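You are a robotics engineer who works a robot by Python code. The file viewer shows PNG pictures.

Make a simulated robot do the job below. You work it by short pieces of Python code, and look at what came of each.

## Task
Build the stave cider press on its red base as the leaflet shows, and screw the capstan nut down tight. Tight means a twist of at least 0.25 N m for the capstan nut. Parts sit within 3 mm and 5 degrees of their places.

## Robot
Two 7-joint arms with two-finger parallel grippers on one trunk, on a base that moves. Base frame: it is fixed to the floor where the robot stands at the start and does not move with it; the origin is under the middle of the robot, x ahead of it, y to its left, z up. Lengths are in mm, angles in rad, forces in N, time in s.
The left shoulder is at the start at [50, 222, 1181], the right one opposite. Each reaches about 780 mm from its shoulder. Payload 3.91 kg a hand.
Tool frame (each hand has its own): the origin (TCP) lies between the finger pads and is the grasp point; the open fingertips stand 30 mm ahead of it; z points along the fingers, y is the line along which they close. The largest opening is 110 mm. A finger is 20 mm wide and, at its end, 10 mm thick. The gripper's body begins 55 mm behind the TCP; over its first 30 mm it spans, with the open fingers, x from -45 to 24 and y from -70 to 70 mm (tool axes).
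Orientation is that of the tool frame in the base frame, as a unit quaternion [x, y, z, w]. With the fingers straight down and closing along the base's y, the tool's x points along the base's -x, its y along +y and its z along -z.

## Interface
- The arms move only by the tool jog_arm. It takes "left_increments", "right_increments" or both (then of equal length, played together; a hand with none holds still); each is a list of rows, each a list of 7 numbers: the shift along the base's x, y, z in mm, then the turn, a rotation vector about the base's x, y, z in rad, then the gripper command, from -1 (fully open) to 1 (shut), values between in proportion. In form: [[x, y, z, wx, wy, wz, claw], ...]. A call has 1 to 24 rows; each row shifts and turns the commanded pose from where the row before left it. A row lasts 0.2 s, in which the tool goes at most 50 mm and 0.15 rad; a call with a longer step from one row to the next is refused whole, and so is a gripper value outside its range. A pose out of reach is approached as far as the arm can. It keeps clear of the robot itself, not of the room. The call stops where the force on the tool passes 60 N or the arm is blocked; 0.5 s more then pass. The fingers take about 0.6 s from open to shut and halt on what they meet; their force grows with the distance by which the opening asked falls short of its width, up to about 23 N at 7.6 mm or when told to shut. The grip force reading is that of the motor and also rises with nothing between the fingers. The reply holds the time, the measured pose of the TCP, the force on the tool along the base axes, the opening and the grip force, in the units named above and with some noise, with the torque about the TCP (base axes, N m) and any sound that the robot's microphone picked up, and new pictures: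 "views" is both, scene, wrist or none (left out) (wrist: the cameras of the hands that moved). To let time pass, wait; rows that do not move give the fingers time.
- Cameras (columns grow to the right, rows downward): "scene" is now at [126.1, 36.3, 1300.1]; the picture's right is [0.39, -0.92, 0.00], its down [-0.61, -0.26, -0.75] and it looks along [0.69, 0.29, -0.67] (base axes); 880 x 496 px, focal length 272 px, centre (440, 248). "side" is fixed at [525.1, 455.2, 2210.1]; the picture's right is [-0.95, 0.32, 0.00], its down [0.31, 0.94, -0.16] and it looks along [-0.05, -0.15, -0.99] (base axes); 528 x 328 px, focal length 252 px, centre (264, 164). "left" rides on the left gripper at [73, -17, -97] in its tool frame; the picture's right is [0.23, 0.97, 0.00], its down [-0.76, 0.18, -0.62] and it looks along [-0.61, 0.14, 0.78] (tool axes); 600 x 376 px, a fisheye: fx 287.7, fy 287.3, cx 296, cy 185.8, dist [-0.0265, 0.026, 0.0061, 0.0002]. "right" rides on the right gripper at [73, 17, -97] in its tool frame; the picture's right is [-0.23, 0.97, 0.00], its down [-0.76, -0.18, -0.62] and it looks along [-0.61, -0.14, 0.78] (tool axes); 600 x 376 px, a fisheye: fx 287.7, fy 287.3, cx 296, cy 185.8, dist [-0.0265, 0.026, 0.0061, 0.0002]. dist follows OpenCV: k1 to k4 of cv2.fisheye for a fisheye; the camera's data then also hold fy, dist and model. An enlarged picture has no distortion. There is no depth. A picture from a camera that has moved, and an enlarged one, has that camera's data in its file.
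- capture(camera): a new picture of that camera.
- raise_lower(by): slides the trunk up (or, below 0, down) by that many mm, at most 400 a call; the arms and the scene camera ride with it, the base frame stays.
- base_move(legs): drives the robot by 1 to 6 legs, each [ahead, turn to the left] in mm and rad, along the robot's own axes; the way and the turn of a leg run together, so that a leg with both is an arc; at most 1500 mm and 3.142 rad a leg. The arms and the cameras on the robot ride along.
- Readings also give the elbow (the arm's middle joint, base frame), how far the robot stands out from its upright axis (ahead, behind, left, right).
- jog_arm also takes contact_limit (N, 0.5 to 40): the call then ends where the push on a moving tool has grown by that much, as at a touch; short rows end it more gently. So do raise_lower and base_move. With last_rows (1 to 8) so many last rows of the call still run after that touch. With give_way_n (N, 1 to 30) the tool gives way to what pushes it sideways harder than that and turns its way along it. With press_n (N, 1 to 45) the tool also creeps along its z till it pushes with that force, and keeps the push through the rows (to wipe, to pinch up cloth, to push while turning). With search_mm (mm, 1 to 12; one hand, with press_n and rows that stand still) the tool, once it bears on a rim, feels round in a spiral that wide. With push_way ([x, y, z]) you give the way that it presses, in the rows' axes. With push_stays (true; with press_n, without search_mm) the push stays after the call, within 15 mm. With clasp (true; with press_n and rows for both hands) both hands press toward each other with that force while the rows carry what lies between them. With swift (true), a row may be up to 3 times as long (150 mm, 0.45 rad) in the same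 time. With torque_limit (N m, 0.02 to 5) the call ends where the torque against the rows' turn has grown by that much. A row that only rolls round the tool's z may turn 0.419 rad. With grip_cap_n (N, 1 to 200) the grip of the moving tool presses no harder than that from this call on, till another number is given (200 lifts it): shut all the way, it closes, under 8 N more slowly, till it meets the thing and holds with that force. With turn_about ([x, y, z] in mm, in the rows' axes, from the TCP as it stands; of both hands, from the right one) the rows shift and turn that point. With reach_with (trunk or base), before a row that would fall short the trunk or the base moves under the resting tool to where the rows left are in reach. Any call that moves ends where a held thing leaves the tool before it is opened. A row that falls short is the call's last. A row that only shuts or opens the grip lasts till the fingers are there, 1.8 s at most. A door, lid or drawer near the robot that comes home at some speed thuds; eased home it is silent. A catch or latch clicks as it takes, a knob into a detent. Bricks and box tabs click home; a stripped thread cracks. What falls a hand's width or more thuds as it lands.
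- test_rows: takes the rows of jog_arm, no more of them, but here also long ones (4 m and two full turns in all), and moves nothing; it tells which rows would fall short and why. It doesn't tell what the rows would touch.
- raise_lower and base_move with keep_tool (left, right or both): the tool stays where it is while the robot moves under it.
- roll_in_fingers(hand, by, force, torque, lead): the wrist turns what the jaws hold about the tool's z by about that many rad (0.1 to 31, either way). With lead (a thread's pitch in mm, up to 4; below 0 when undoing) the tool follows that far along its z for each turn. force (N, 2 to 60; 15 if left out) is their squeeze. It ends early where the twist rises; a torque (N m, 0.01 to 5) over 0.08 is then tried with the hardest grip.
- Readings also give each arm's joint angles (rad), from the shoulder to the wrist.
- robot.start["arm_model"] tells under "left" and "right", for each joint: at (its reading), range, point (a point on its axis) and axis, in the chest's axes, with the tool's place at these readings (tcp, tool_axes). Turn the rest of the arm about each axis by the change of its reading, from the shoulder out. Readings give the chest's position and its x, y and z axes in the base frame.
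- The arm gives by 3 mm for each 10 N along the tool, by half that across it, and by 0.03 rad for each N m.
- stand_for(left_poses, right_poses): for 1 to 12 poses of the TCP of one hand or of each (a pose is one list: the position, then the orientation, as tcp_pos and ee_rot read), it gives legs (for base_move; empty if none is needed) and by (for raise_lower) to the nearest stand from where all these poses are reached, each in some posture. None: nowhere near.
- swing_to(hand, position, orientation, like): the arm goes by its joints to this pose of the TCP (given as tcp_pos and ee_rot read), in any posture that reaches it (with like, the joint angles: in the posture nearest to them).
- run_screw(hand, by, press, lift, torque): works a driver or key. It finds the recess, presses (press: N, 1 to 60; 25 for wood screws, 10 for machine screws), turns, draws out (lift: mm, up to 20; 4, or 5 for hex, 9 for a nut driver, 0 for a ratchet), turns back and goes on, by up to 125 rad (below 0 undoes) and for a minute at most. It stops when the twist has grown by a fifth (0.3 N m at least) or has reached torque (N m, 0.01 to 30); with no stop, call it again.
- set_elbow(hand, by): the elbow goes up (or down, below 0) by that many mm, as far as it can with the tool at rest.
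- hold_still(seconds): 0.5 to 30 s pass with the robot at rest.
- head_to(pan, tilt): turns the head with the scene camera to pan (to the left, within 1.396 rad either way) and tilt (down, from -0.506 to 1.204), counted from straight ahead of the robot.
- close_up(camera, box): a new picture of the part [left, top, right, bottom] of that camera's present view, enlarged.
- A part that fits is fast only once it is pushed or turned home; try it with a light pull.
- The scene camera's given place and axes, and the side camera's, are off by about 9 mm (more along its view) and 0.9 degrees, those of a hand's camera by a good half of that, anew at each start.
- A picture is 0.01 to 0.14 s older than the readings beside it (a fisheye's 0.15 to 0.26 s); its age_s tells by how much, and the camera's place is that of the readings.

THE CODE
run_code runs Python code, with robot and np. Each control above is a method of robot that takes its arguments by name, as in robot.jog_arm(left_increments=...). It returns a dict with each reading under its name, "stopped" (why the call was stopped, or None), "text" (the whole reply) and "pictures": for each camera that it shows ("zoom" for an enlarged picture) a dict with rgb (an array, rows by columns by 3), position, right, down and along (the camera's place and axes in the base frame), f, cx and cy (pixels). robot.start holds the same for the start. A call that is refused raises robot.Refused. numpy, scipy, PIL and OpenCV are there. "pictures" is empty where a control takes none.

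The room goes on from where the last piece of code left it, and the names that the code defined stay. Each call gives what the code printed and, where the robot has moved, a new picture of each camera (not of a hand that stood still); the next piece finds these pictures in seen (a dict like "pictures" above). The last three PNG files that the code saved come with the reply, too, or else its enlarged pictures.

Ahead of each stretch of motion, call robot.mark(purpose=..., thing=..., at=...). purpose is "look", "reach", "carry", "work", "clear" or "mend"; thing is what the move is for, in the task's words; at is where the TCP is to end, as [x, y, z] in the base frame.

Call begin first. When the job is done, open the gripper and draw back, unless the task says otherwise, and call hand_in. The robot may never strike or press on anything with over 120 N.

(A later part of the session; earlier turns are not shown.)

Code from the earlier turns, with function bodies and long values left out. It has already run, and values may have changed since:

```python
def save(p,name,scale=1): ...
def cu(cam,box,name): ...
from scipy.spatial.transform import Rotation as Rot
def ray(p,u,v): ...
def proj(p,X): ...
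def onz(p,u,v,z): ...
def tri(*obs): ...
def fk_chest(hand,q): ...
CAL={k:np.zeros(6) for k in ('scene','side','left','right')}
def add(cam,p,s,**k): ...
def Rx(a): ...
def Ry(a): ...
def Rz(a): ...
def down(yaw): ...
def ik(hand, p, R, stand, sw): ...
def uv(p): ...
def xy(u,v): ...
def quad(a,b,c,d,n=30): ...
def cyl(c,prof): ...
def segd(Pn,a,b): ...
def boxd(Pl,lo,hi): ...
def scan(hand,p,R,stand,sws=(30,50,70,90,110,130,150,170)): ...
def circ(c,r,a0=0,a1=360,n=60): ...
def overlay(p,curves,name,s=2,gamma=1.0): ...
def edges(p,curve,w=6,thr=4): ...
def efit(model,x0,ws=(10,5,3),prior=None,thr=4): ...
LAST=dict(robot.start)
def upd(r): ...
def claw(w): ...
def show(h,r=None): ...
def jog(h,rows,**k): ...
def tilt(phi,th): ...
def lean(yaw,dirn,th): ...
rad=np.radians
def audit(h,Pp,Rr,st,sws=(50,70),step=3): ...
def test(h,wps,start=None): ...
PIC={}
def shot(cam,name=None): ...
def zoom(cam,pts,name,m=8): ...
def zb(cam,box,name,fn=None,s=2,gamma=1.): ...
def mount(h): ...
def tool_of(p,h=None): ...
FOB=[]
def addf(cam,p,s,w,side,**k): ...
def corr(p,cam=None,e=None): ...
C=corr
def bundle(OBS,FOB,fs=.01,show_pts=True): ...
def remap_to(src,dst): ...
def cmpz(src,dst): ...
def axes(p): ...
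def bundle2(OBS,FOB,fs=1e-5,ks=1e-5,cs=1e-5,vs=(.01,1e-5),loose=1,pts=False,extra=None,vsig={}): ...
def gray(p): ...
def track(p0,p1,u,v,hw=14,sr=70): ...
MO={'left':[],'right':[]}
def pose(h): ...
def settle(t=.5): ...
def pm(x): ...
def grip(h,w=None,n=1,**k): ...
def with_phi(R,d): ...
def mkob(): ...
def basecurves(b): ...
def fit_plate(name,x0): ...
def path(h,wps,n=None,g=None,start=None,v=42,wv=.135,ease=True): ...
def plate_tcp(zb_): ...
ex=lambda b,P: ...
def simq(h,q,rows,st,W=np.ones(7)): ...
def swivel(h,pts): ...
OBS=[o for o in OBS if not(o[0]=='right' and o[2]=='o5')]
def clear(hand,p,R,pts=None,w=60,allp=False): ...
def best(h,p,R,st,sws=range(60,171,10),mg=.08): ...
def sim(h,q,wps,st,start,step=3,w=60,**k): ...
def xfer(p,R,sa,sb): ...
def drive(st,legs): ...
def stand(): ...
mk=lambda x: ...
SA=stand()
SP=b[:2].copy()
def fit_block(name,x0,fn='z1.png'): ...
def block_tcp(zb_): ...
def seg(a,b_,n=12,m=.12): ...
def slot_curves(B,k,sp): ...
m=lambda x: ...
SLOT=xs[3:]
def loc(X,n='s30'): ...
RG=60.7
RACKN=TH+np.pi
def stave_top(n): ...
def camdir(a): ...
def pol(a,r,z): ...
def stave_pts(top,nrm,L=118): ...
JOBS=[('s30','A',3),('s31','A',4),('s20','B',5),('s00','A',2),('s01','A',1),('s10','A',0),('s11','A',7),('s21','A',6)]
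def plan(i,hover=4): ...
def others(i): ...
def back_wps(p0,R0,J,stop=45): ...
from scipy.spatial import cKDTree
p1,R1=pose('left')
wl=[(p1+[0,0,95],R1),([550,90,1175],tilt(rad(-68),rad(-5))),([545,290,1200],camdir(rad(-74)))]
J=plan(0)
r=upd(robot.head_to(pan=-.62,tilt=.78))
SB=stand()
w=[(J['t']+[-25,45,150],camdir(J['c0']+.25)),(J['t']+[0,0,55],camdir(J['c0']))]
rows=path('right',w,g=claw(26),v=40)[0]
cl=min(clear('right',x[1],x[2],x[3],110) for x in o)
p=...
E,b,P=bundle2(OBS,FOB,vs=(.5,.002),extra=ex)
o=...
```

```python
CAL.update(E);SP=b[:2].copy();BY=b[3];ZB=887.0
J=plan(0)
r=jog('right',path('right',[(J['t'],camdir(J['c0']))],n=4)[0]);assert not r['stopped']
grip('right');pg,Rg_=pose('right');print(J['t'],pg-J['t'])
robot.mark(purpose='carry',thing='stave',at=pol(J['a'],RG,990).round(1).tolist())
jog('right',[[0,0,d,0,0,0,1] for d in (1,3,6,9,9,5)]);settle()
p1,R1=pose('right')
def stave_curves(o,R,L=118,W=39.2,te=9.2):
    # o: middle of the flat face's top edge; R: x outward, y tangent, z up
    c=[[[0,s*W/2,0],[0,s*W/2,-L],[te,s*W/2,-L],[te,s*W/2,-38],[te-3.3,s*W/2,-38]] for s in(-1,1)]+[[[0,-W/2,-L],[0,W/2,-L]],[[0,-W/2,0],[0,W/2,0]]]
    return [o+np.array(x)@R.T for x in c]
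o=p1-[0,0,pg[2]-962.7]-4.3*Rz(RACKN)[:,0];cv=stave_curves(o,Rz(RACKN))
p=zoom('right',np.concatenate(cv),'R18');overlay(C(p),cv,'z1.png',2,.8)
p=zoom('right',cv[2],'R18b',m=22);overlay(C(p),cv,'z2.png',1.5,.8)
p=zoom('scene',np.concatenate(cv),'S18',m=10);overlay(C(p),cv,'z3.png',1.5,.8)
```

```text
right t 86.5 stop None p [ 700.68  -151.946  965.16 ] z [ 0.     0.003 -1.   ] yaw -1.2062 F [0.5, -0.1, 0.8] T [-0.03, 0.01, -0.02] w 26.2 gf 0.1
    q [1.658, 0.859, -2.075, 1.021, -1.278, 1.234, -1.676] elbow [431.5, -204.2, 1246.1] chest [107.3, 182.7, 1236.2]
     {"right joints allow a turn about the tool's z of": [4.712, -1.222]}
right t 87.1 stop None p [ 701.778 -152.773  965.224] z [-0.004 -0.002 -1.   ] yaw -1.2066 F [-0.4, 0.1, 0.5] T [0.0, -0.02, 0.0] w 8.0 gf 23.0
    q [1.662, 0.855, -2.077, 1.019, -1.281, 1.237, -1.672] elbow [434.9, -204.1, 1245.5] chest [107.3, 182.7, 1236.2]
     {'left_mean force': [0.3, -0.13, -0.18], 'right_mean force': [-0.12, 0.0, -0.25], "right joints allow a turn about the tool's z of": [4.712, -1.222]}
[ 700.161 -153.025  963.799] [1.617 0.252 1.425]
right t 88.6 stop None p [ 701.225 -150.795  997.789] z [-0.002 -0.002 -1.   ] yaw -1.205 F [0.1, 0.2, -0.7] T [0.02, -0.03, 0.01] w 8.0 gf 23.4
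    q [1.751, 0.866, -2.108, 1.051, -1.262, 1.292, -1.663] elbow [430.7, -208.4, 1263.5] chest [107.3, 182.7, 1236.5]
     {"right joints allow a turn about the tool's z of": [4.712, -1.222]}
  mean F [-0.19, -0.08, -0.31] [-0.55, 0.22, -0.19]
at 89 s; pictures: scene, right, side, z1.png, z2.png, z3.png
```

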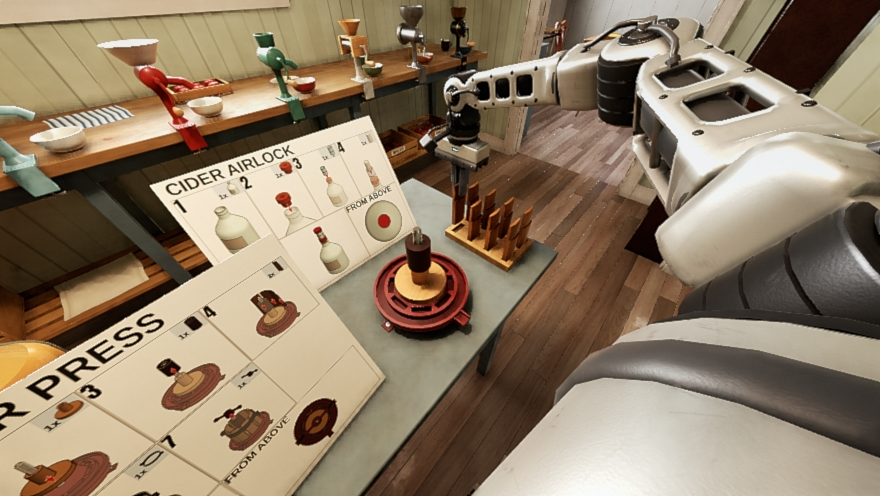

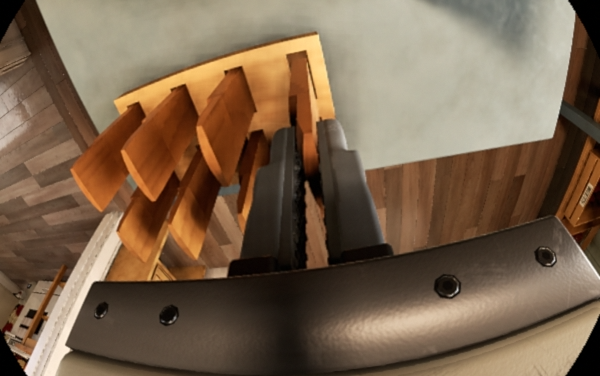

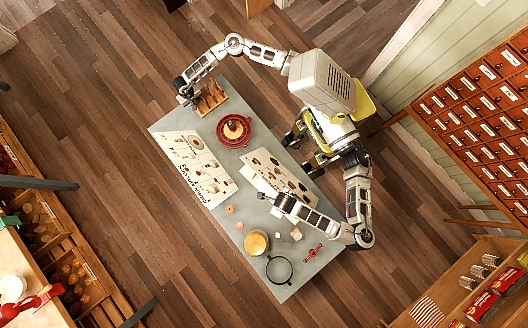

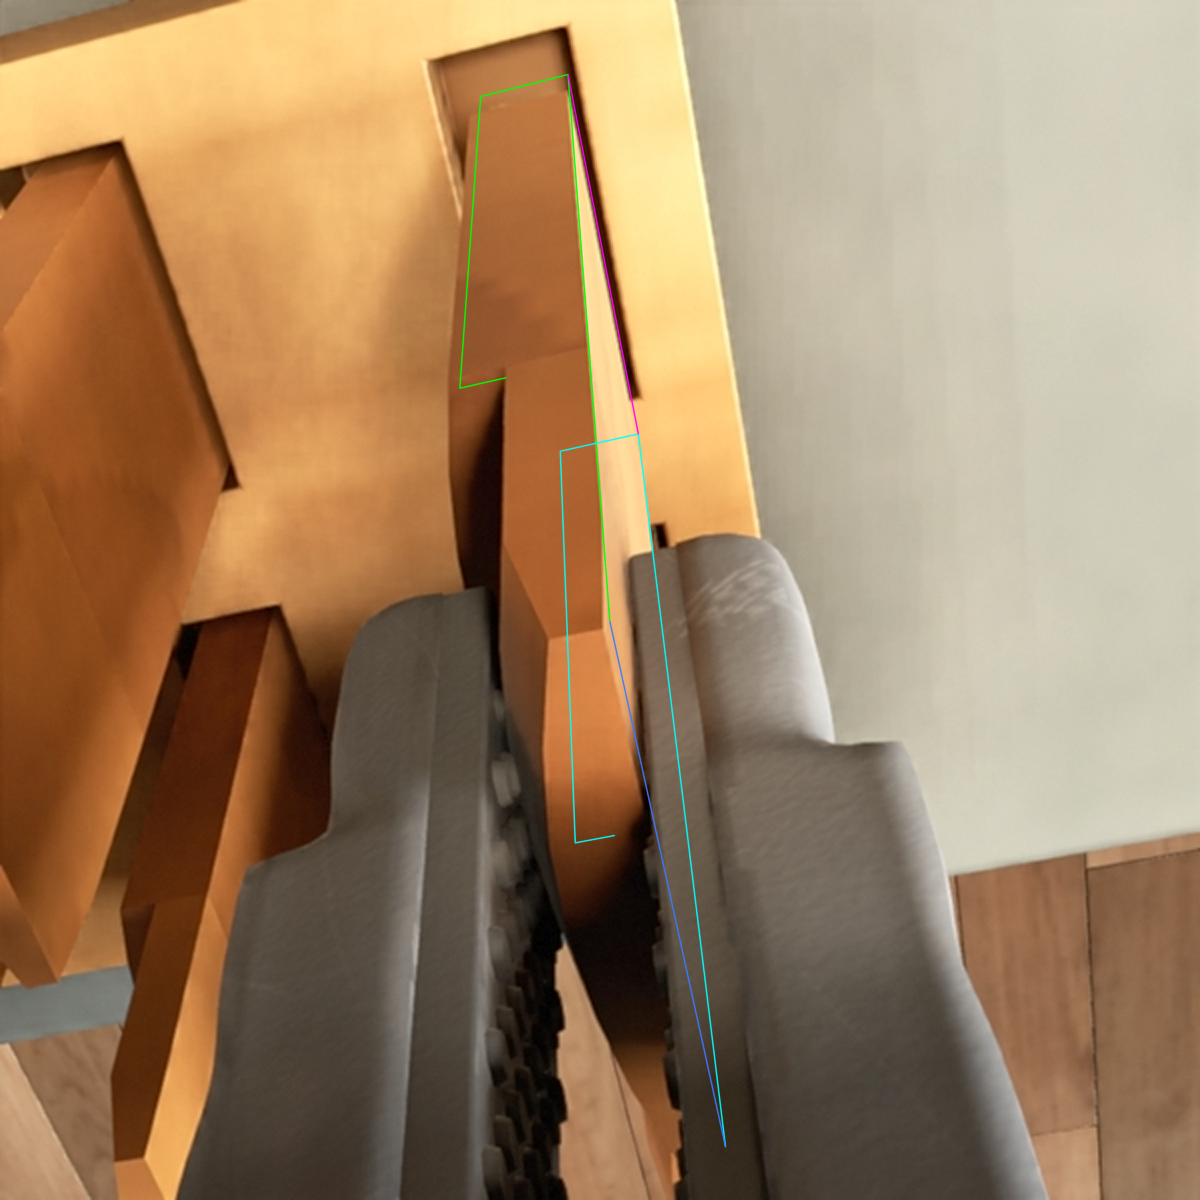

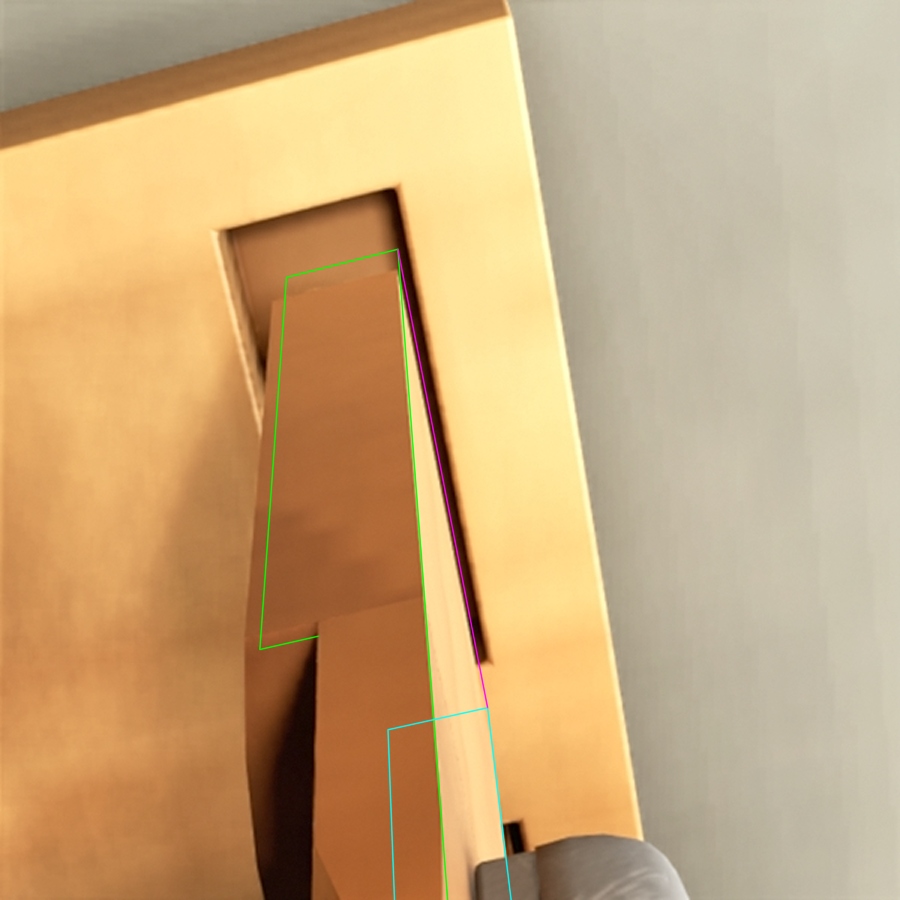

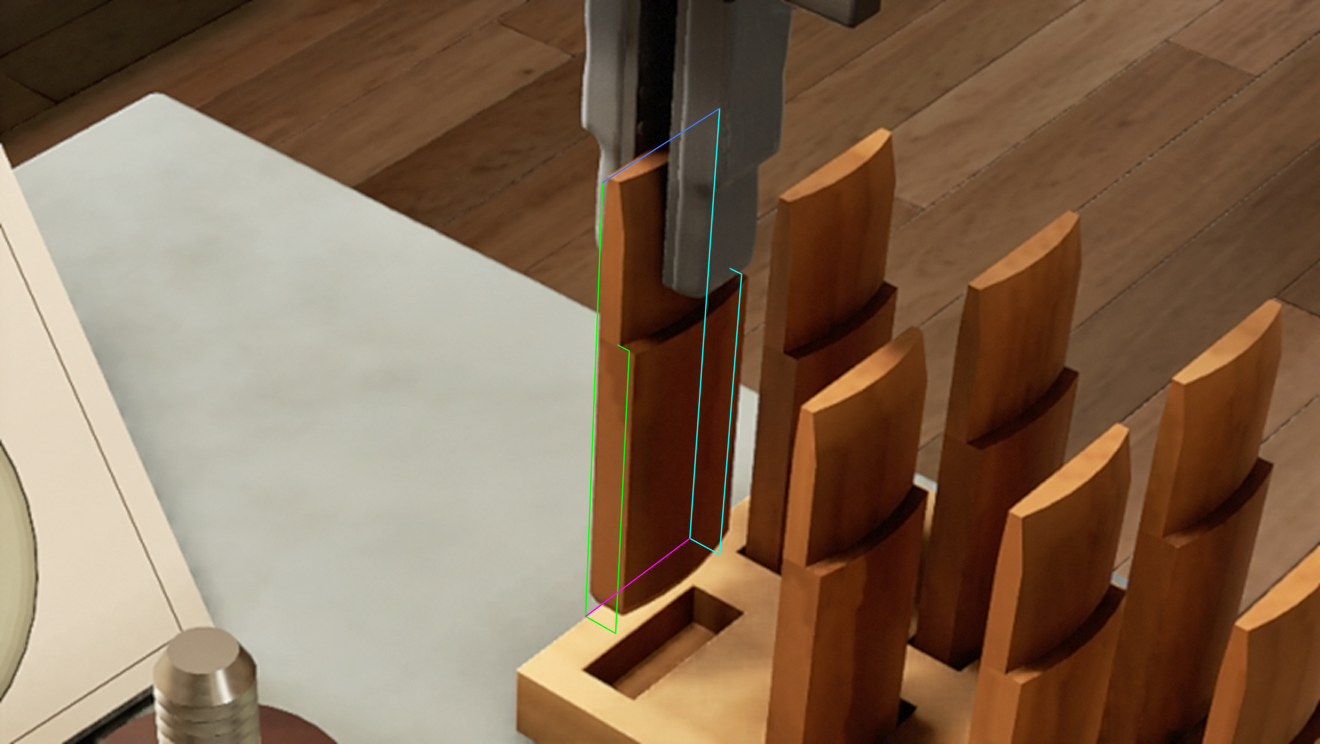

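```python
from scipy.spatial import ConvexHull
def hull(pts): return np.unique(ConvexHull(pts).equations.round(6),axis=0)
def boxh(lo,hi,o,R): return hull(np.array([[x,y,z] for x in(lo[0],hi[0]) for y in(lo[1],hi[1]) for z in(lo[2],hi[2])])@R.T+o)
def hidden(cam,X,H,grow=0.):
    d=X-cam;den=d@H[:,:3].T;num=-(H[:,:3]@cam+H[:,3]-grow)
    with np.errstate(divide='ignore',invalid='ignore'): t=num/den
    t0=np.where(den<0,t,-np.inf).max(1);t1=np.where(den>0,t,np.inf).min(1)
    return np.maximum(t0,0)<np.minimum(t1,1)
SV=dict(W=39.2,te=10.3,Lc=112.5,tc=12.6)
def stave_h(o,R):
    W,te,tc=SV['W'],SV['te'],SV['tc'];pr=lambda d:[[0,-W/2],[0,W/2],[te-d,W/2],[te-d,-W/2],[tc-d,W/6],[tc-d,-W/6]]
    return [hull(np.array([[x,y,z] for x,y in pr(0) for z in(-38,-SV['Lc'])])@R.T+o),hull(np.array([[x,y,z] for d,z in((4,-38),(4,-16),(7,0)) for x,y in pr(d)])@R.T+o)]
def hand_h(p,R,w): return [boxh([-10,s*w/2,-55],[10,s*(w/2+10),30],p,R) for s in(-1,1)]+[boxh([-10,s*w/2,-55],[10,s*(w/2+16),10],p,R) for s in(-1,1)]+[boxh([-22,-70,-95],[22,70,-55],p,R),boxh([-50,-40,-230],[35,40,-65],p,R)]
def cylh(r,z0,z1): return hull(np.r_[circ([*SP,z0],r,n=25),circ([*SP,z1],r,n=25)])
PLACED=[]
def static_h(): return [cylh(52.5,888,903),cylh(19,903,951),cylh(24,951,1009),cylh(8.5,1009,1038)]+[h for k in PLACED for h in stave_h(pol(BY-k*np.pi/4,56,ZB+100),Rz(BY-k*np.pi/4))]
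def stave_edges(W=None,te=None,Lc=None):
    W=W or SV['W'];te=te or SV['te'];Lc=Lc or SV['Lc'];E=[]
    for s in(-1,1):
        E+=[seg([0,s*W/2,-20],[0,s*W/2,-Lc],30,.03),seg([te,s*W/2,-40],[te,s*W/2,-Lc],24,.03),seg([0,s*W/2,-Lc],[te,s*W/2,-Lc],12,.15),seg([0,s*W/2,0],[2.8,s*W/2,0],6,.25)]
    return E
def runs(mask,mn=3):
    i=np.flatnonzero(mask)
    return [r for r in np.split(i,np.flatnonzero(np.diff(i)>1)+1) if len(r)>=mn]
def vis_list(p,curves,own,oth,g=1.2):
    out=[]
    for j,c in enumerate(curves):
        m=np.ones(len(c),bool)
        for H in own: m&=~hidden(p['position'],c,H,-.03)
        for H in oth: m&=~hidden(p['position'],c,H,g)
        out+=[(j,r) for r in runs(m)]
    return out
views=[C(PIC['R18']),C(PIC['S18'])];Rn=Rz(RACKN)
def sp(x): return o+Rn@x[:3],Rn@Rot.from_rotvec(x[3:6]).as_matrix()
VL=[vis_list(p,[o+c@Rn.T for c in stave_edges()],stave_h(o,Rn),hand_h(p1,R1,8),.3) for p in views]
def m(x):
    oo,RR=sp(x);E_=stave_edges(*x[6:9]);return [(p,oo+E_[j][r]@RR.T+(x[9:12] if i else 0)) for i,(p,vl) in enumerate(zip(views,VL)) for j,r in vl]
x=efit(m,[0,0,0,0,0,0,39.2,10.3,112.5,0,0,0],ws=(7,4,2.5),thr=.8,prior=lambda x:np.r_[x[2]/.3,x[5]/.005,(x[6]-39.2)/.3,(x[8]-112.5)/2,x[9:12]/1.5])
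overlay(views[0],[c for p,c in m(x) if p is views[0]],'z1.png',1.5,.8)
oo,RR=sp(x)
p=C(zoom('scene',oo+np.array([[0,-22,-120],[10,22,-120],[0,0,-95],[5,0,-135]])@RR.T,'S18b',m=3));overlay(p,[c+x[9:12] for c in stave_curves(oo,RR,x[8],x[6],x[7])[:1]],'z2.png',1.5,.6)
```

```text
fit n 182 med 0.2 x [  0.04    0.559   0.072   0.002  -0.001   0.001  39.663  10.205 113.928   0.1    -0.255   1.282]
at 89 s; pictures: z1.png, z2.png
```

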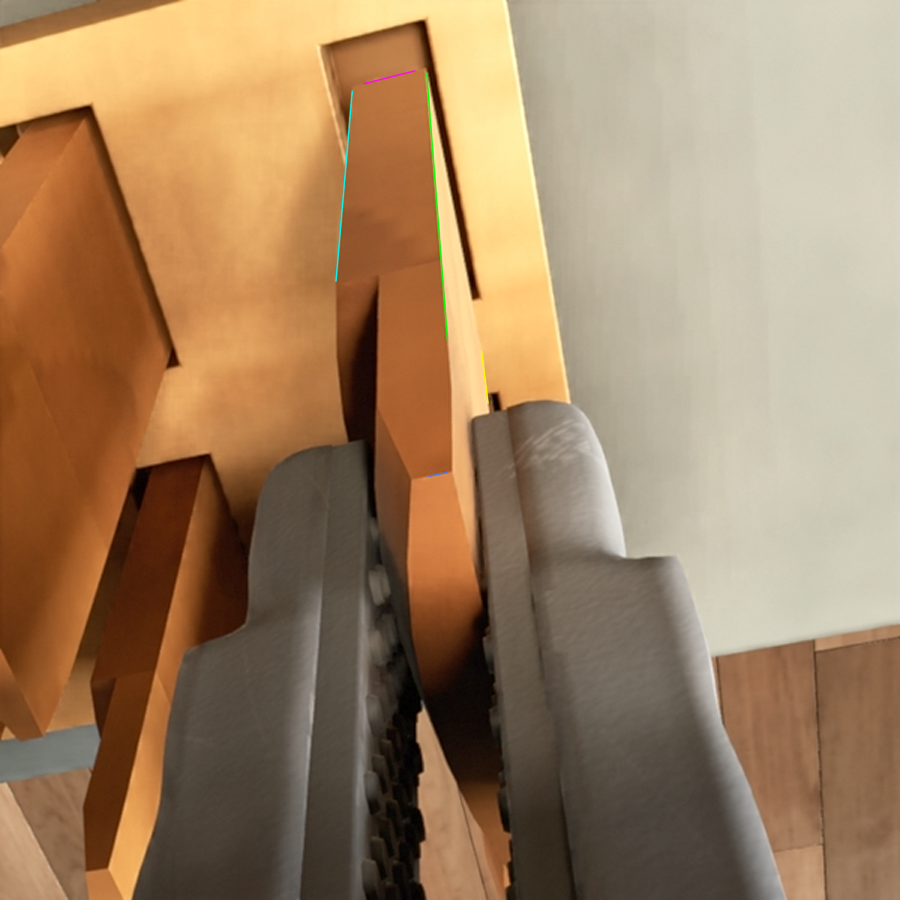

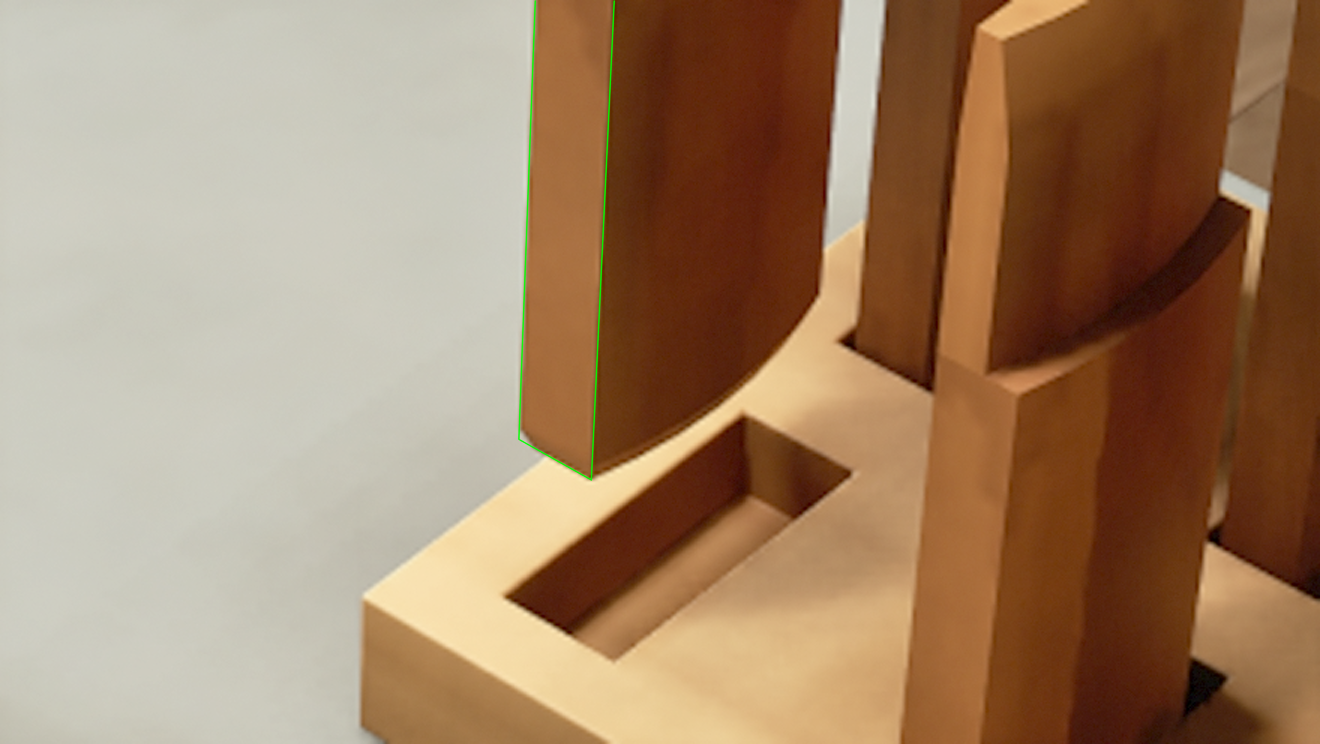

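```python
SV.update(W=39.6,te=10.2,Lc=113.5);SL=117.
HS=(R1.T@(oo-p1),R1.T@RR);print(HS)
def tcp_for(a,ztop,r=56.0,off=(0,0)):
    R=Rz(a)@HS[1].T;return pol(a,r,ztop)+[off[0],off[1],0]-R@HS[0],R
def carry(i,v=27):
    J=plan(i);w=J['wps'][1:-2]+[tcp_for(J['a'],ZB+SL+17),tcp_for(J['a'],ZB+SL+5)]
    rows,Pp,Rr=path('right',w,v=v,wv=.14);tr=cKDTree(others(i))
    cs=[tr.query(stave_pts(p-[0,0,1],np.arctan2(R[1,0],R[0,0])+J['off']))[0].min() for p,R in zip(Pp,Rr)]
    o=simq('right',LAST['right_joint angles'],rows,SB);cl=min(clear('right',x[1],x[2],x[3],10) for x in o);er=max(x[4] for x in o)
    print('rows',len(rows),'stave clear',np.round(cs).astype(int),cl,round(er,1));assert cl[0]>30 and er<1 and min(cs[:-4])>8
    r=jog('right',rows);assert not r['stopped'];settle()
def check(i,tag):
    global HS
    J=plan(i);a=J['a'];k=J['k'];p1,R1=pose('right');o=p1+R1@HS[0];Rn=R1@HS[1]
    foot=np.concatenate(slot_curves([*SP,ZB,BY],k,SLOT))
    vh=C(zoom('right',np.r_[foot,np.concatenate(stave_curves(o,Rn))],'Rh'+tag,m=22));vf=C(zoom('right',foot,'Rf'+tag,m=32))
    vs=C(zoom('scene',np.r_[circ([*SP,ZB],72),np.concatenate(stave_curves(o,Rn))],'Ss'+tag,m=3))
    views=[vh,vf,vs];hh=hand_h(p1,R1,8);sh=stave_h(o,Rn);st=static_h()
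    VL=[vis_list(p,[o+c@Rn.T for c in stave_edges()],sh,hh+st+[boxh([-200,-200,-50],[200,200,-1],np.r_[SP,ZB],np.eye(3))],.5) for p in views]
    sc_=[c for kk in range(8) for c in slot_curves([*SP,ZB,BY],kk,SLOT)];SVL=[vis_list(p,sc_,[],hh+sh+st,1.3) for p in views]
    def spx(x): return o+Rn@x[:3],Rn@Rot.from_rotvec(x[3:6]).as_matrix()
    def m(x):
        oo,RR=spx(x);E_=stave_edges();out=[]
        for n,p in enumerate(views):
            d=x[8:11] if n==2 else 0
            out+=[(p,oo+E_[j][r]@RR.T+d) for j,r in VL[n]]+[(p,sc_[j][r]+[x[6],x[7],0]+d) for j,r in SVL[n]]
        return out
    x=efit(m,np.zeros(11),ws=(7,4,2.5),thr=.8,prior=lambda x:np.r_[x[0]/.3,x[1]/1,x[2]/.3,x[3]/.02,x[4]/.01,x[5]/.004,x[6:8]/1,x[8:11]/1.])
    oo,RR=spx(x);HS=(R1.T@(oo-p1),R1.T@RR);bot=oo-SL*RR[:,2];tg=pol(a,56.0,ZB)+[x[6],x[7],0]
    e=Rz(a).T@(bot-tg);rv=Rz(a).T@Rot.from_matrix(RR@Rz(a).T).as_rotvec()
    print('foot error radial,tangent,height',e.round(2),'rot',rv.round(4))
    overlay(vf,[c for p,c in m(x) if p is vf],'z1.png',1.4,.7);overlay(vs,[c for p,c in m(x) if p is vs],'z2.png',1.4,.7)
    return dict(d=tg-bot,bot=bot,rv=-Rz(a)@rv,p=p1)
carry(0);K=check(0,'0')
```

```text
(array([-0.562,  4.266,  2.441]), array([[ 0.   , -1.   ,  0.001],
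       [-1.   , -0.   , -0.002],
       [ 0.002, -0.001, -1.   ]]))
rows 21 stave clear [23 27 37 43 46 55 56 50 45 38 35 36 36 32 29 26 24 22 21 10  4  4] (73, 'leaf', 'back') 0.0
right t 93.7 stop None p [ 579.244   76.311 1011.452] z [-0.002 -0.004 -1.   ] yaw 2.7206 F [-0.6, 0.4, -0.4] T [0.04, -0.04, -0.01] w 8.0 gf 23.3
    q [1.941, 0.649, -2.189, 1.759, -1.332, 1.154, 1.553] elbow [449.8, -155.6, 1314.8] chest [107.3, 182.6, 1236.6]
     {"right joints allow a turn about the tool's z of": [1.571, -4.538]}
  mean F [-0.15, 0.18, -0.63] [-0.23, -0.04, -0.18]
  fit n 532 med 0.25 x [-0.057 -0.453  0.846  0.001  0.002  0.    -1.504  0.138  1.584 -0.846 -0.858]
foot error radial,tangent,height [-0.27 -1.49  6.07] rot [0.002 0.008 0.003]
at 94 s; pictures: scene, right, side, z1.png, z2.png
```

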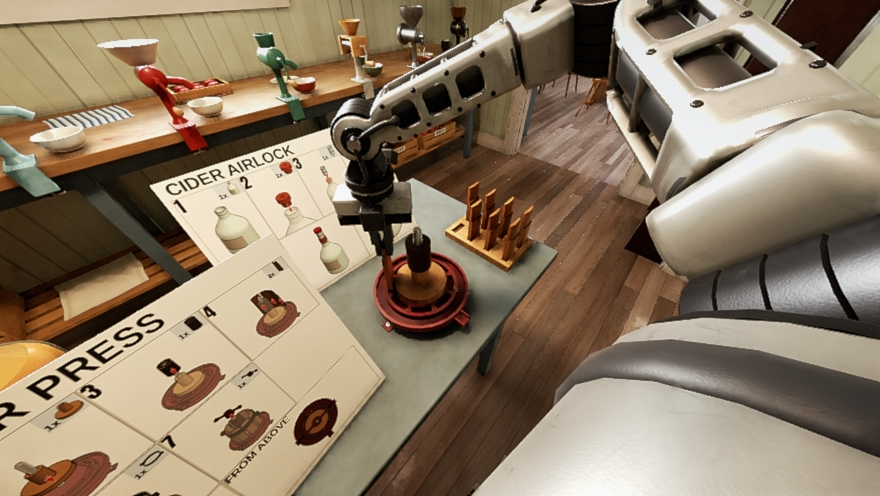

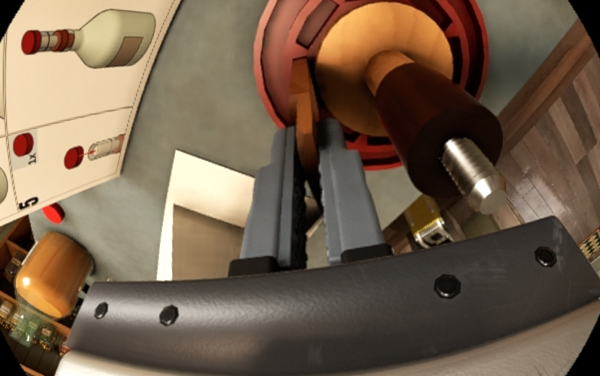

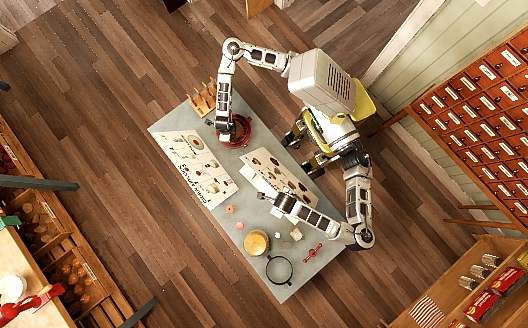

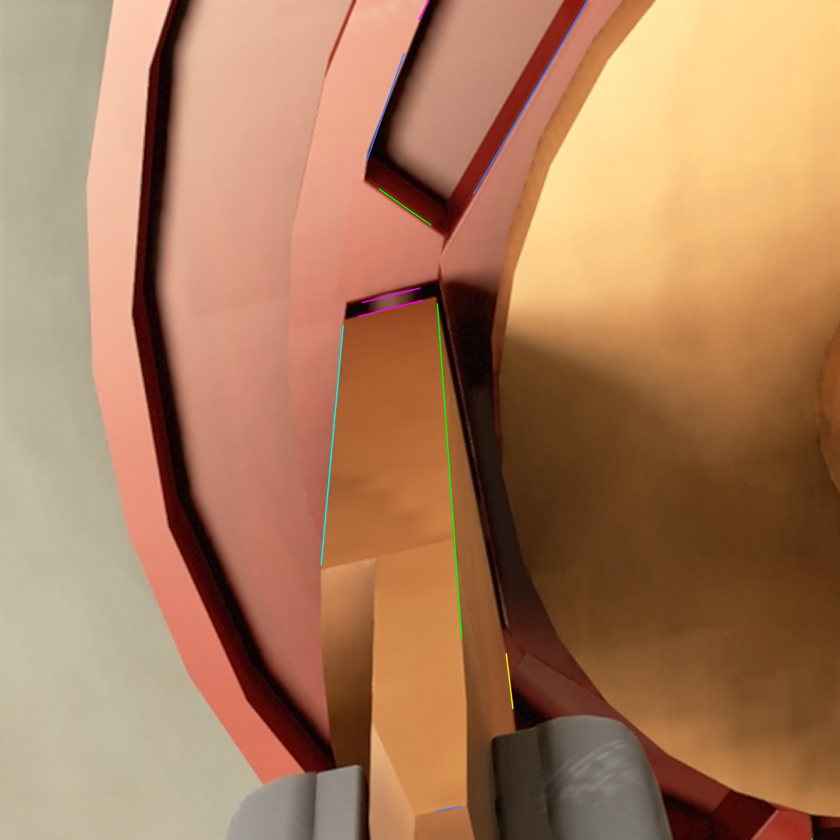

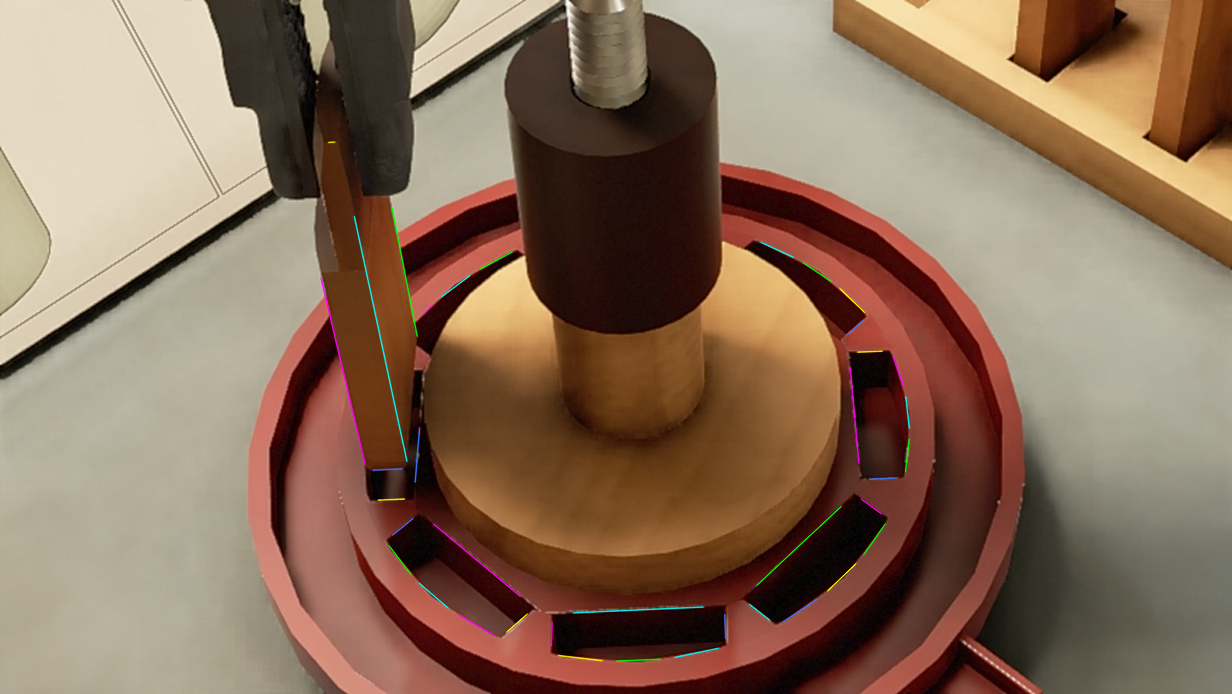

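```python
def insert(i,K,gain=1.,lim=6):
    d=K['d']*gain;h=K['bot'][2]-ZB;rv=K['rv']*(np.linalg.norm(K['rv'])>.006);dd=d-np.cross(rv,K['bot']-K['p'])
    rows=[[dd[0],dd[1],-1,*rv,1],[0,0,-(h-1)/2,0,0,0,1],[0,0,-(h-1)/2,0,0,0,1]]+[[0,0,-s,0,0,0,1] for s in (2,2.5,3,3,2.5,2,1.5,1.5,1.5)]
    r=jog('right',rows,contact_limit=lim);settle()
    p1,R1=pose('right');o=p1+R1@HS[0];bot=o-SL*(R1@HS[1])[:,2];a=plan(i)['a']
    print('top z',o[2].round(1),'foot',(Rz(a).T@(bot-pol(a,56,ZB))).round(2));return o[2]
zt=insert(0,K,.8)
p=zoom('scene',np.r_[circ([*SP,ZB],72),circ([*SP,1050],60)],'S20',m=3);overlay(p,[],'z2.png',1.4,.7)
```

```text
right t 97.0 stop None p [578.26   76.471 987.802] z [ 0.002  0.007 -1.   ] yaw 2.7131 F [0.2, -0.2, 0.1] T [0.04, 0.03, 0.02] w 8.0 gf 23.0
    q [1.894, 0.648, -2.206, 1.761, -1.379, 1.1, 1.58] elbow [452.9, -151.7, 1302.2] chest [107.2, 182.7, 1236.7]
     {"right joints allow a turn about the tool's z of": [1.396, -4.538]}
  mean F [0.09, -0.16, -0.48] [0.1, 0.14, 0.3]
top z 986.2 foot [  0.16   1.05 -17.84]
at 97 s; pictures: scene, right, side, z2.png
```

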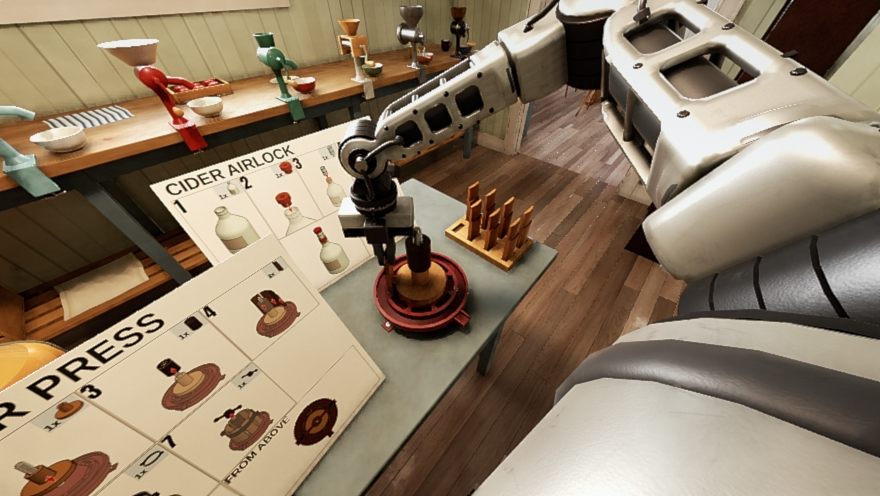

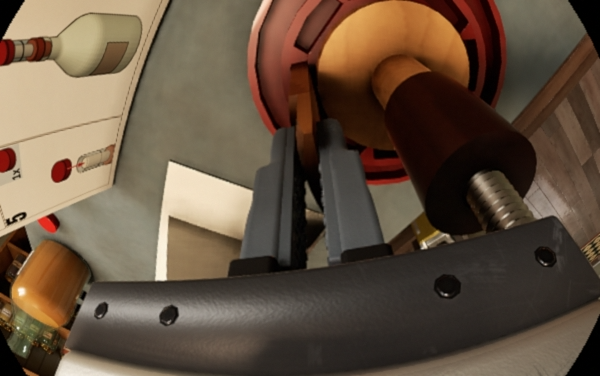

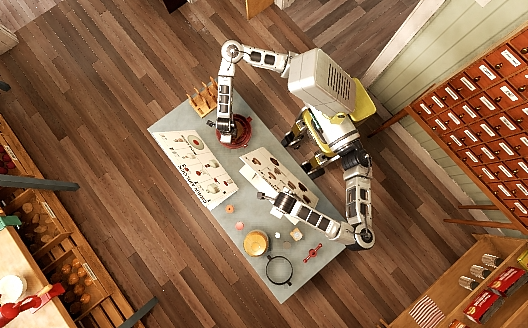

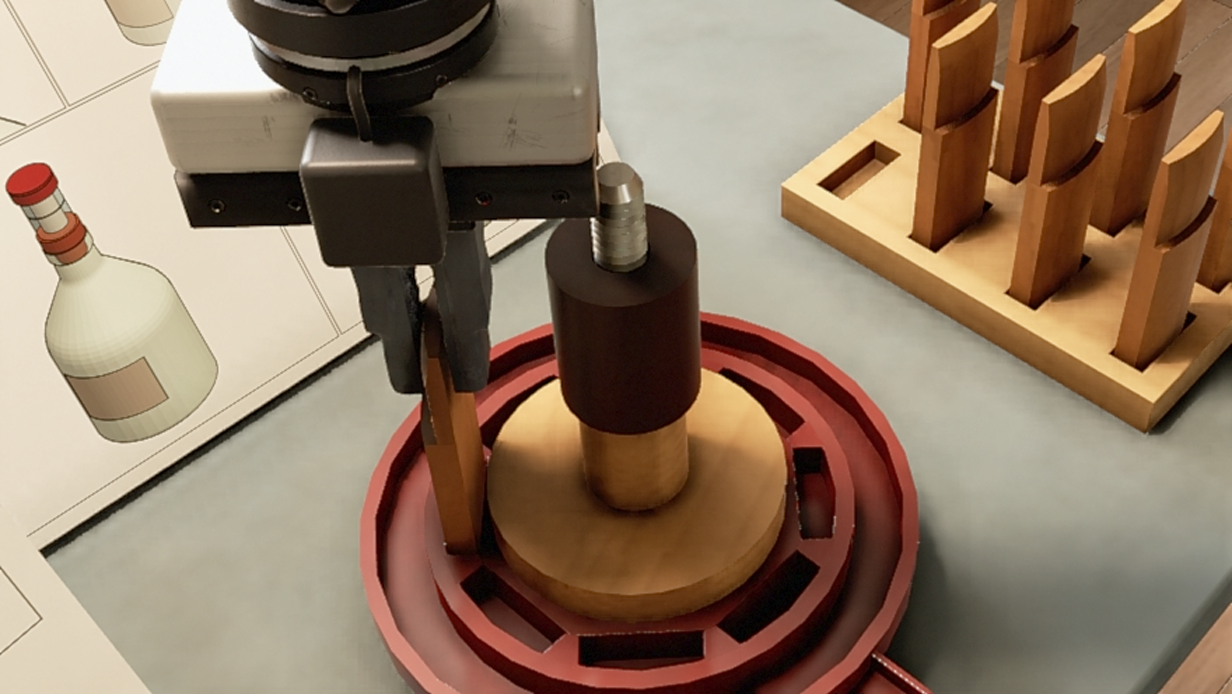

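```python
r=jog('right',[[0,0,-.8,0,0,0,1]]*3,contact_limit=4);settle()
p1,R1=pose('right');print(p1+R1@HS[0])
```

```text
right t 98.8 stop stopped in row 3 (right hand): the force on the tool changed by as much as was asked; the commanded pose now lies on the row's line, as far along as the tool got p [577.482  74.65  986.514] z [ 0.003  0.009 -1.   ] yaw 2.7127 F [0.6, -0.3, 0.2] T [0.04, -0.04, 0.04] w 8.0 gf 23.3
    q [1.892, 0.651, -2.204, 1.763, -1.379, 1.098, 1.578] elbow [452.5, -154.5, 1304.6] chest [107.2, 182.8, 1236.6]
     {"right joints allow a turn about the tool's z of": [1.396, -4.538], 'stopped in row 3 (right hand)': "the force on the tool changed by as much as was asked; the commanded pose now lies on the row's line, as far along as the tool got"}
  mean F [0.41, -0.11, 0.1] [0.09, 0.53, 0.05]
[575.059  70.818 984.292]
at 99 s; pictures: scene, side
```

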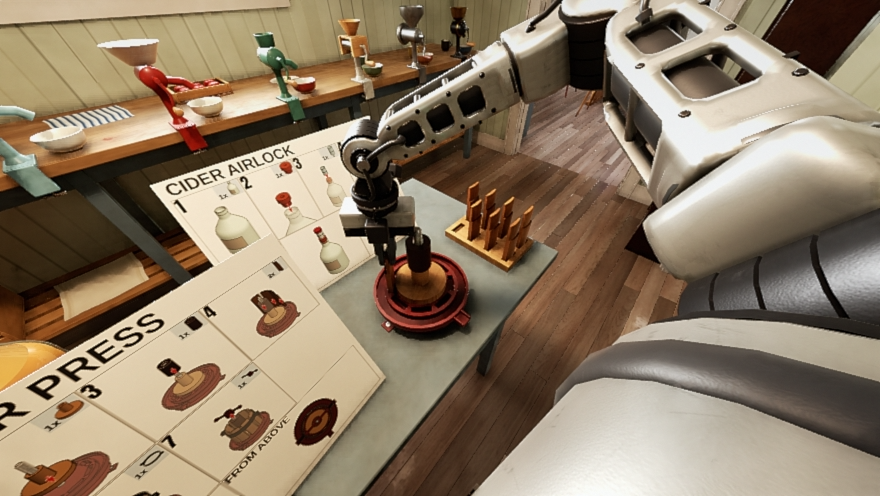

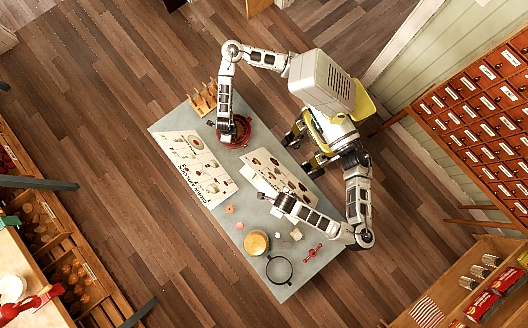

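```python
ZT=984.4
def fetch(i):
    global HS
    J=plan(i);t=stave_top(J['n'])+[0,0,2.5];p0,R0=pose('right')
    robot.mark(purpose='clear',thing='stave',at=[round(p0[0],1),round(p0[1],1),1036])
    grip('right',26);PLACED.append(JOBS[i-1][2])
    w=back_wps(p0,R0,J)[:-1]+[(t,camdir(J['c0']))]
    rows,Pp,Rr=path('right',w,v=34,wv=.14);tr=cKDTree(np.r_[others(i)])
    fg=np.array([[x,y,z] for x in(-10,10) for y in(-29,-13,13,29) for z in(30,10,-10)])
    cs=[tr.query(p+fg@R.T)[0].min() for p,R in zip(Pp,Rr)]
    o=simq('right',LAST['right_joint angles'],rows,SB);cl=min(clear('right',x[1],x[2],x[3],26) for x in o);er=max(x[4] for x in o)
    print('rows',len(rows),'finger clear',np.round(cs).astype(int),cl,round(er,1));assert cl[0]>30 and er<1 and min(cs)>5
    robot.mark(purpose='reach',thing='stave',at=t.round(1).tolist())
    r=jog('right',rows);assert not r['stopped']
    p1,R1=pose('right');e=t-p1;print('grasp error',e.round(1));assert np.linalg.norm(e)<6
    if abs(e[2])>1.5: jog('right',[[*e,0,0,0,claw(26)],[0,0,0,0,0,0,1]])
    else: grip('right')
    assert 6.5<LAST['right_gripper_width']<9.5
    p1,R1=pose('right');s=1 if JOBS[i][1]=='A' else -1;h0=R1.T@((P[J['n']+'L']+P[J['n']+'R'])/2-p1);h0[1]=4.27*s
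    tl=(R1.T@[0,0,1])[0];HS=(h0,Ry(-tl)@np.array([[0,-s,0],[-s,0,0],[0,0,-1.]]));print('HS',h0)
def carry(i,v=27):
    J=plan(i);p0,R0=pose('right');lift=[[0,0,d,0,0,0,1] for d in (1.5,5,10,16)];st=(p0+[0,0,32.5],R0)
    w=J['wps'][1:-2]+[tcp_for(J['a'],ZB+SL+17),tcp_for(J['a'],ZB+SL+5)]
    robot.mark(purpose='carry',thing='stave',at=tcp_for(J['a'],ZT)[0].round(1).tolist())
    rows,Pp,Rr=path('right',w,v=v,wv=.14,start=st);tr=cKDTree(others(i))
    rows=np.r_[lift,[np.r_[rows[0,:6]+rows[1,:6],1]],rows[2:]]
    cs=[tr.query(stave_pts(p-[0,0,1],np.arctan2(R[1,0],R[0,0])+J['off']))[0].min() for p,R in zip(Pp,Rr)]
    o=simq('right',LAST['right_joint angles'],rows,SB);cl=min(clear('right',x[1],x[2],x[3],10) for x in o);er=max(x[4] for x in o)
    print('rows',len(rows),'stave clear',np.round(cs).astype(int),cl,round(er,1));assert cl[0]>30 and er<1 and min(cs[:-4])>8
    r=jog('right',rows);assert not r['stopped'];settle()
def placed_view(fn='z3.png',tag='Sp'):
    p=C(zoom('scene',np.r_[circ([*SP,ZB],75),circ([*SP,1000],70)],tag,m=3))
    overlay(p,[c for k in PLACED for c in stave_curves(pol(BY-k*np.pi/4,56,ZT),Rz(BY-k*np.pi/4),ZT-ZB,39.6,10.2)[3:]]+[circ([*SP,1009],23)],fn,1.4,.7)
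fetch(1);placed_view()
```

```text
right t 99.8 stop None p [576.854  74.532 985.866] z [ 0.003  0.014 -1.   ] yaw 2.7138 F [-0.1, -0.4, -0.7] T [-0.01, 0.02, 0.0] w 25.9 gf 0.1
    q [1.894, 0.656, -2.204, 1.766, -1.382, 1.094, 1.576] elbow [450.7, -154.6, 1301.9] chest [107.3, 182.7, 1236.6]
     {'left_mean force': [-0.04, -0.39, 0.26], 'right_mean force': [0.01, 0.49, 0.58], "right joints allow a turn about the tool's z of": [1.396, -4.538]}
rows 24 finger clear [  7   7   7   8  14  25  32  39  41  43  51  63  79  93 106 101  91  81  71  58  45  31  21  21  21] (71, 'leaf', 'back') 0.0
right t 105.1 stop None p [ 721.098 -206.006  964.428] z [ 0.002  0.008 -1.   ] yaw -1.2083 F [0.9, 0.1, 0.5] T [-0.01, 0.04, -0.01] w 25.9 gf 0.0
    q [1.543, 0.801, -1.948, 0.675, -1.258, 1.311, -1.934] elbow [443.2, -191.4, 1220.5] chest [105.3, 181.2, 1237.4]
     {"right joints allow a turn about the tool's z of": [5.061, -1.047]}
grasp error [ 0.4 -2.9  0.8]
right t 105.6 stop None p [ 721.087 -206.034  964.548] z [ 0.002  0.008 -1.   ] yaw -1.2082 F [0.3, -0.7, 1.0] T [-0.02, 0.02, -0.05] w 8.0 gf 23.1
    q [1.545, 0.801, -1.948, 0.675, -1.258, 1.311, -1.934] elbow [443.2, -191.4, 1220.5] chest [105.3, 181.2, 1237.4]
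     {'left_mean force': [0.27, -0.27, 0.0], 'right_mean force': [0.06, -0.01, 0.07], "right joints allow a turn about the tool's z of": [5.061, -1.047]}
HS [-2.868  4.27   1.829]
at 106 s; pictures: scene, right, side, z3.png
```

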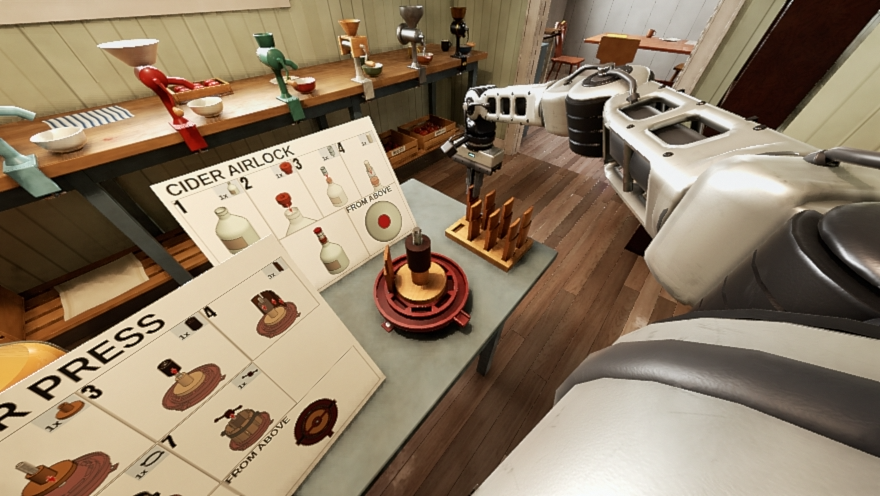

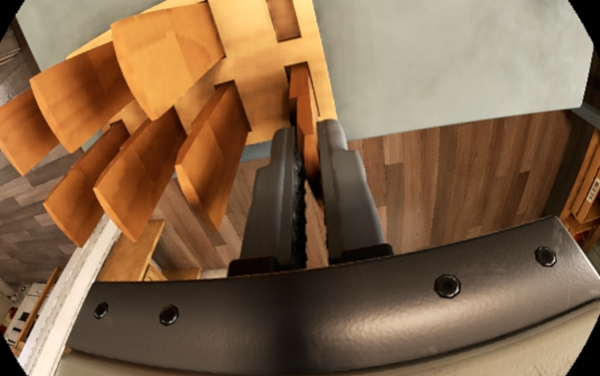

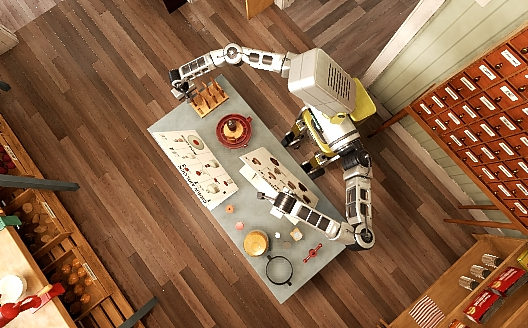

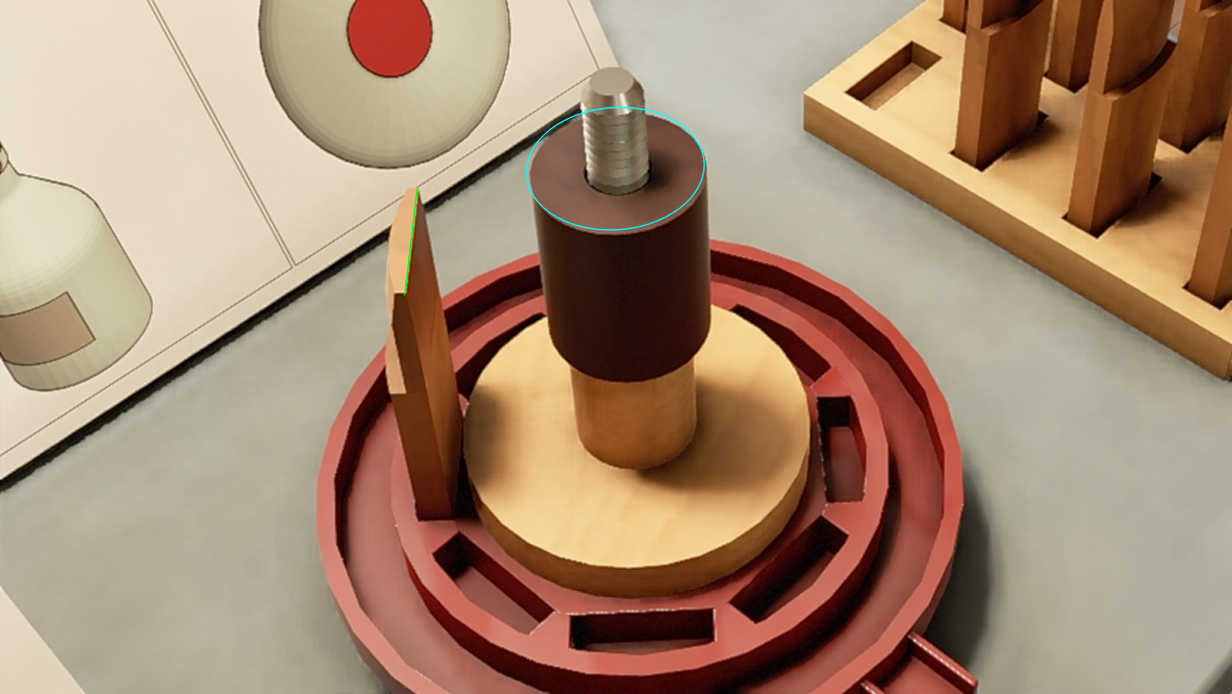

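```python
carry(1);K=check(1,'1')
```

```text
rows 30 stave clear [41 42 43 45 47 47 47 46 50 56 61 65 57 50 44 39 37 36 36 37 35 33 31 28 23 10  4  4] (103, 'leaf2', 'cam') 0.0
right t 112.8 stop None p [ 612.496   38.262 1011.534] z [ 0.    -0.004 -1.   ] yaw 1.9309 F [0.0, -0.2, -1.0] T [0.0, 0.04, 0.0] w 8.0 gf 23.0
    q [1.932, 0.707, -2.201, 1.644, -1.309, 1.18, 2.173] elbow [443.2, -168.1, 1308.9] chest [105.9, 181.8, 1234.5]
     {"right joints allow a turn about the tool's z of": [0.873, -5.061]}
  mean F [-0.12, 0.25, -0.57] [-0.2, 0.14, -0.17]
  fit n 446 med 0.28 x [ 0.15  -0.669  2.027 -0.01   0.006 -0.001 -1.529 -0.103  1.856 -0.78  -1.311]
foot error radial,tangent,height [ 0.9  -3.83  7.83] rot [-0.007  0.008 -0.002]
at 113 s; pictures: scene, right, side, z1.png, z2.png
```

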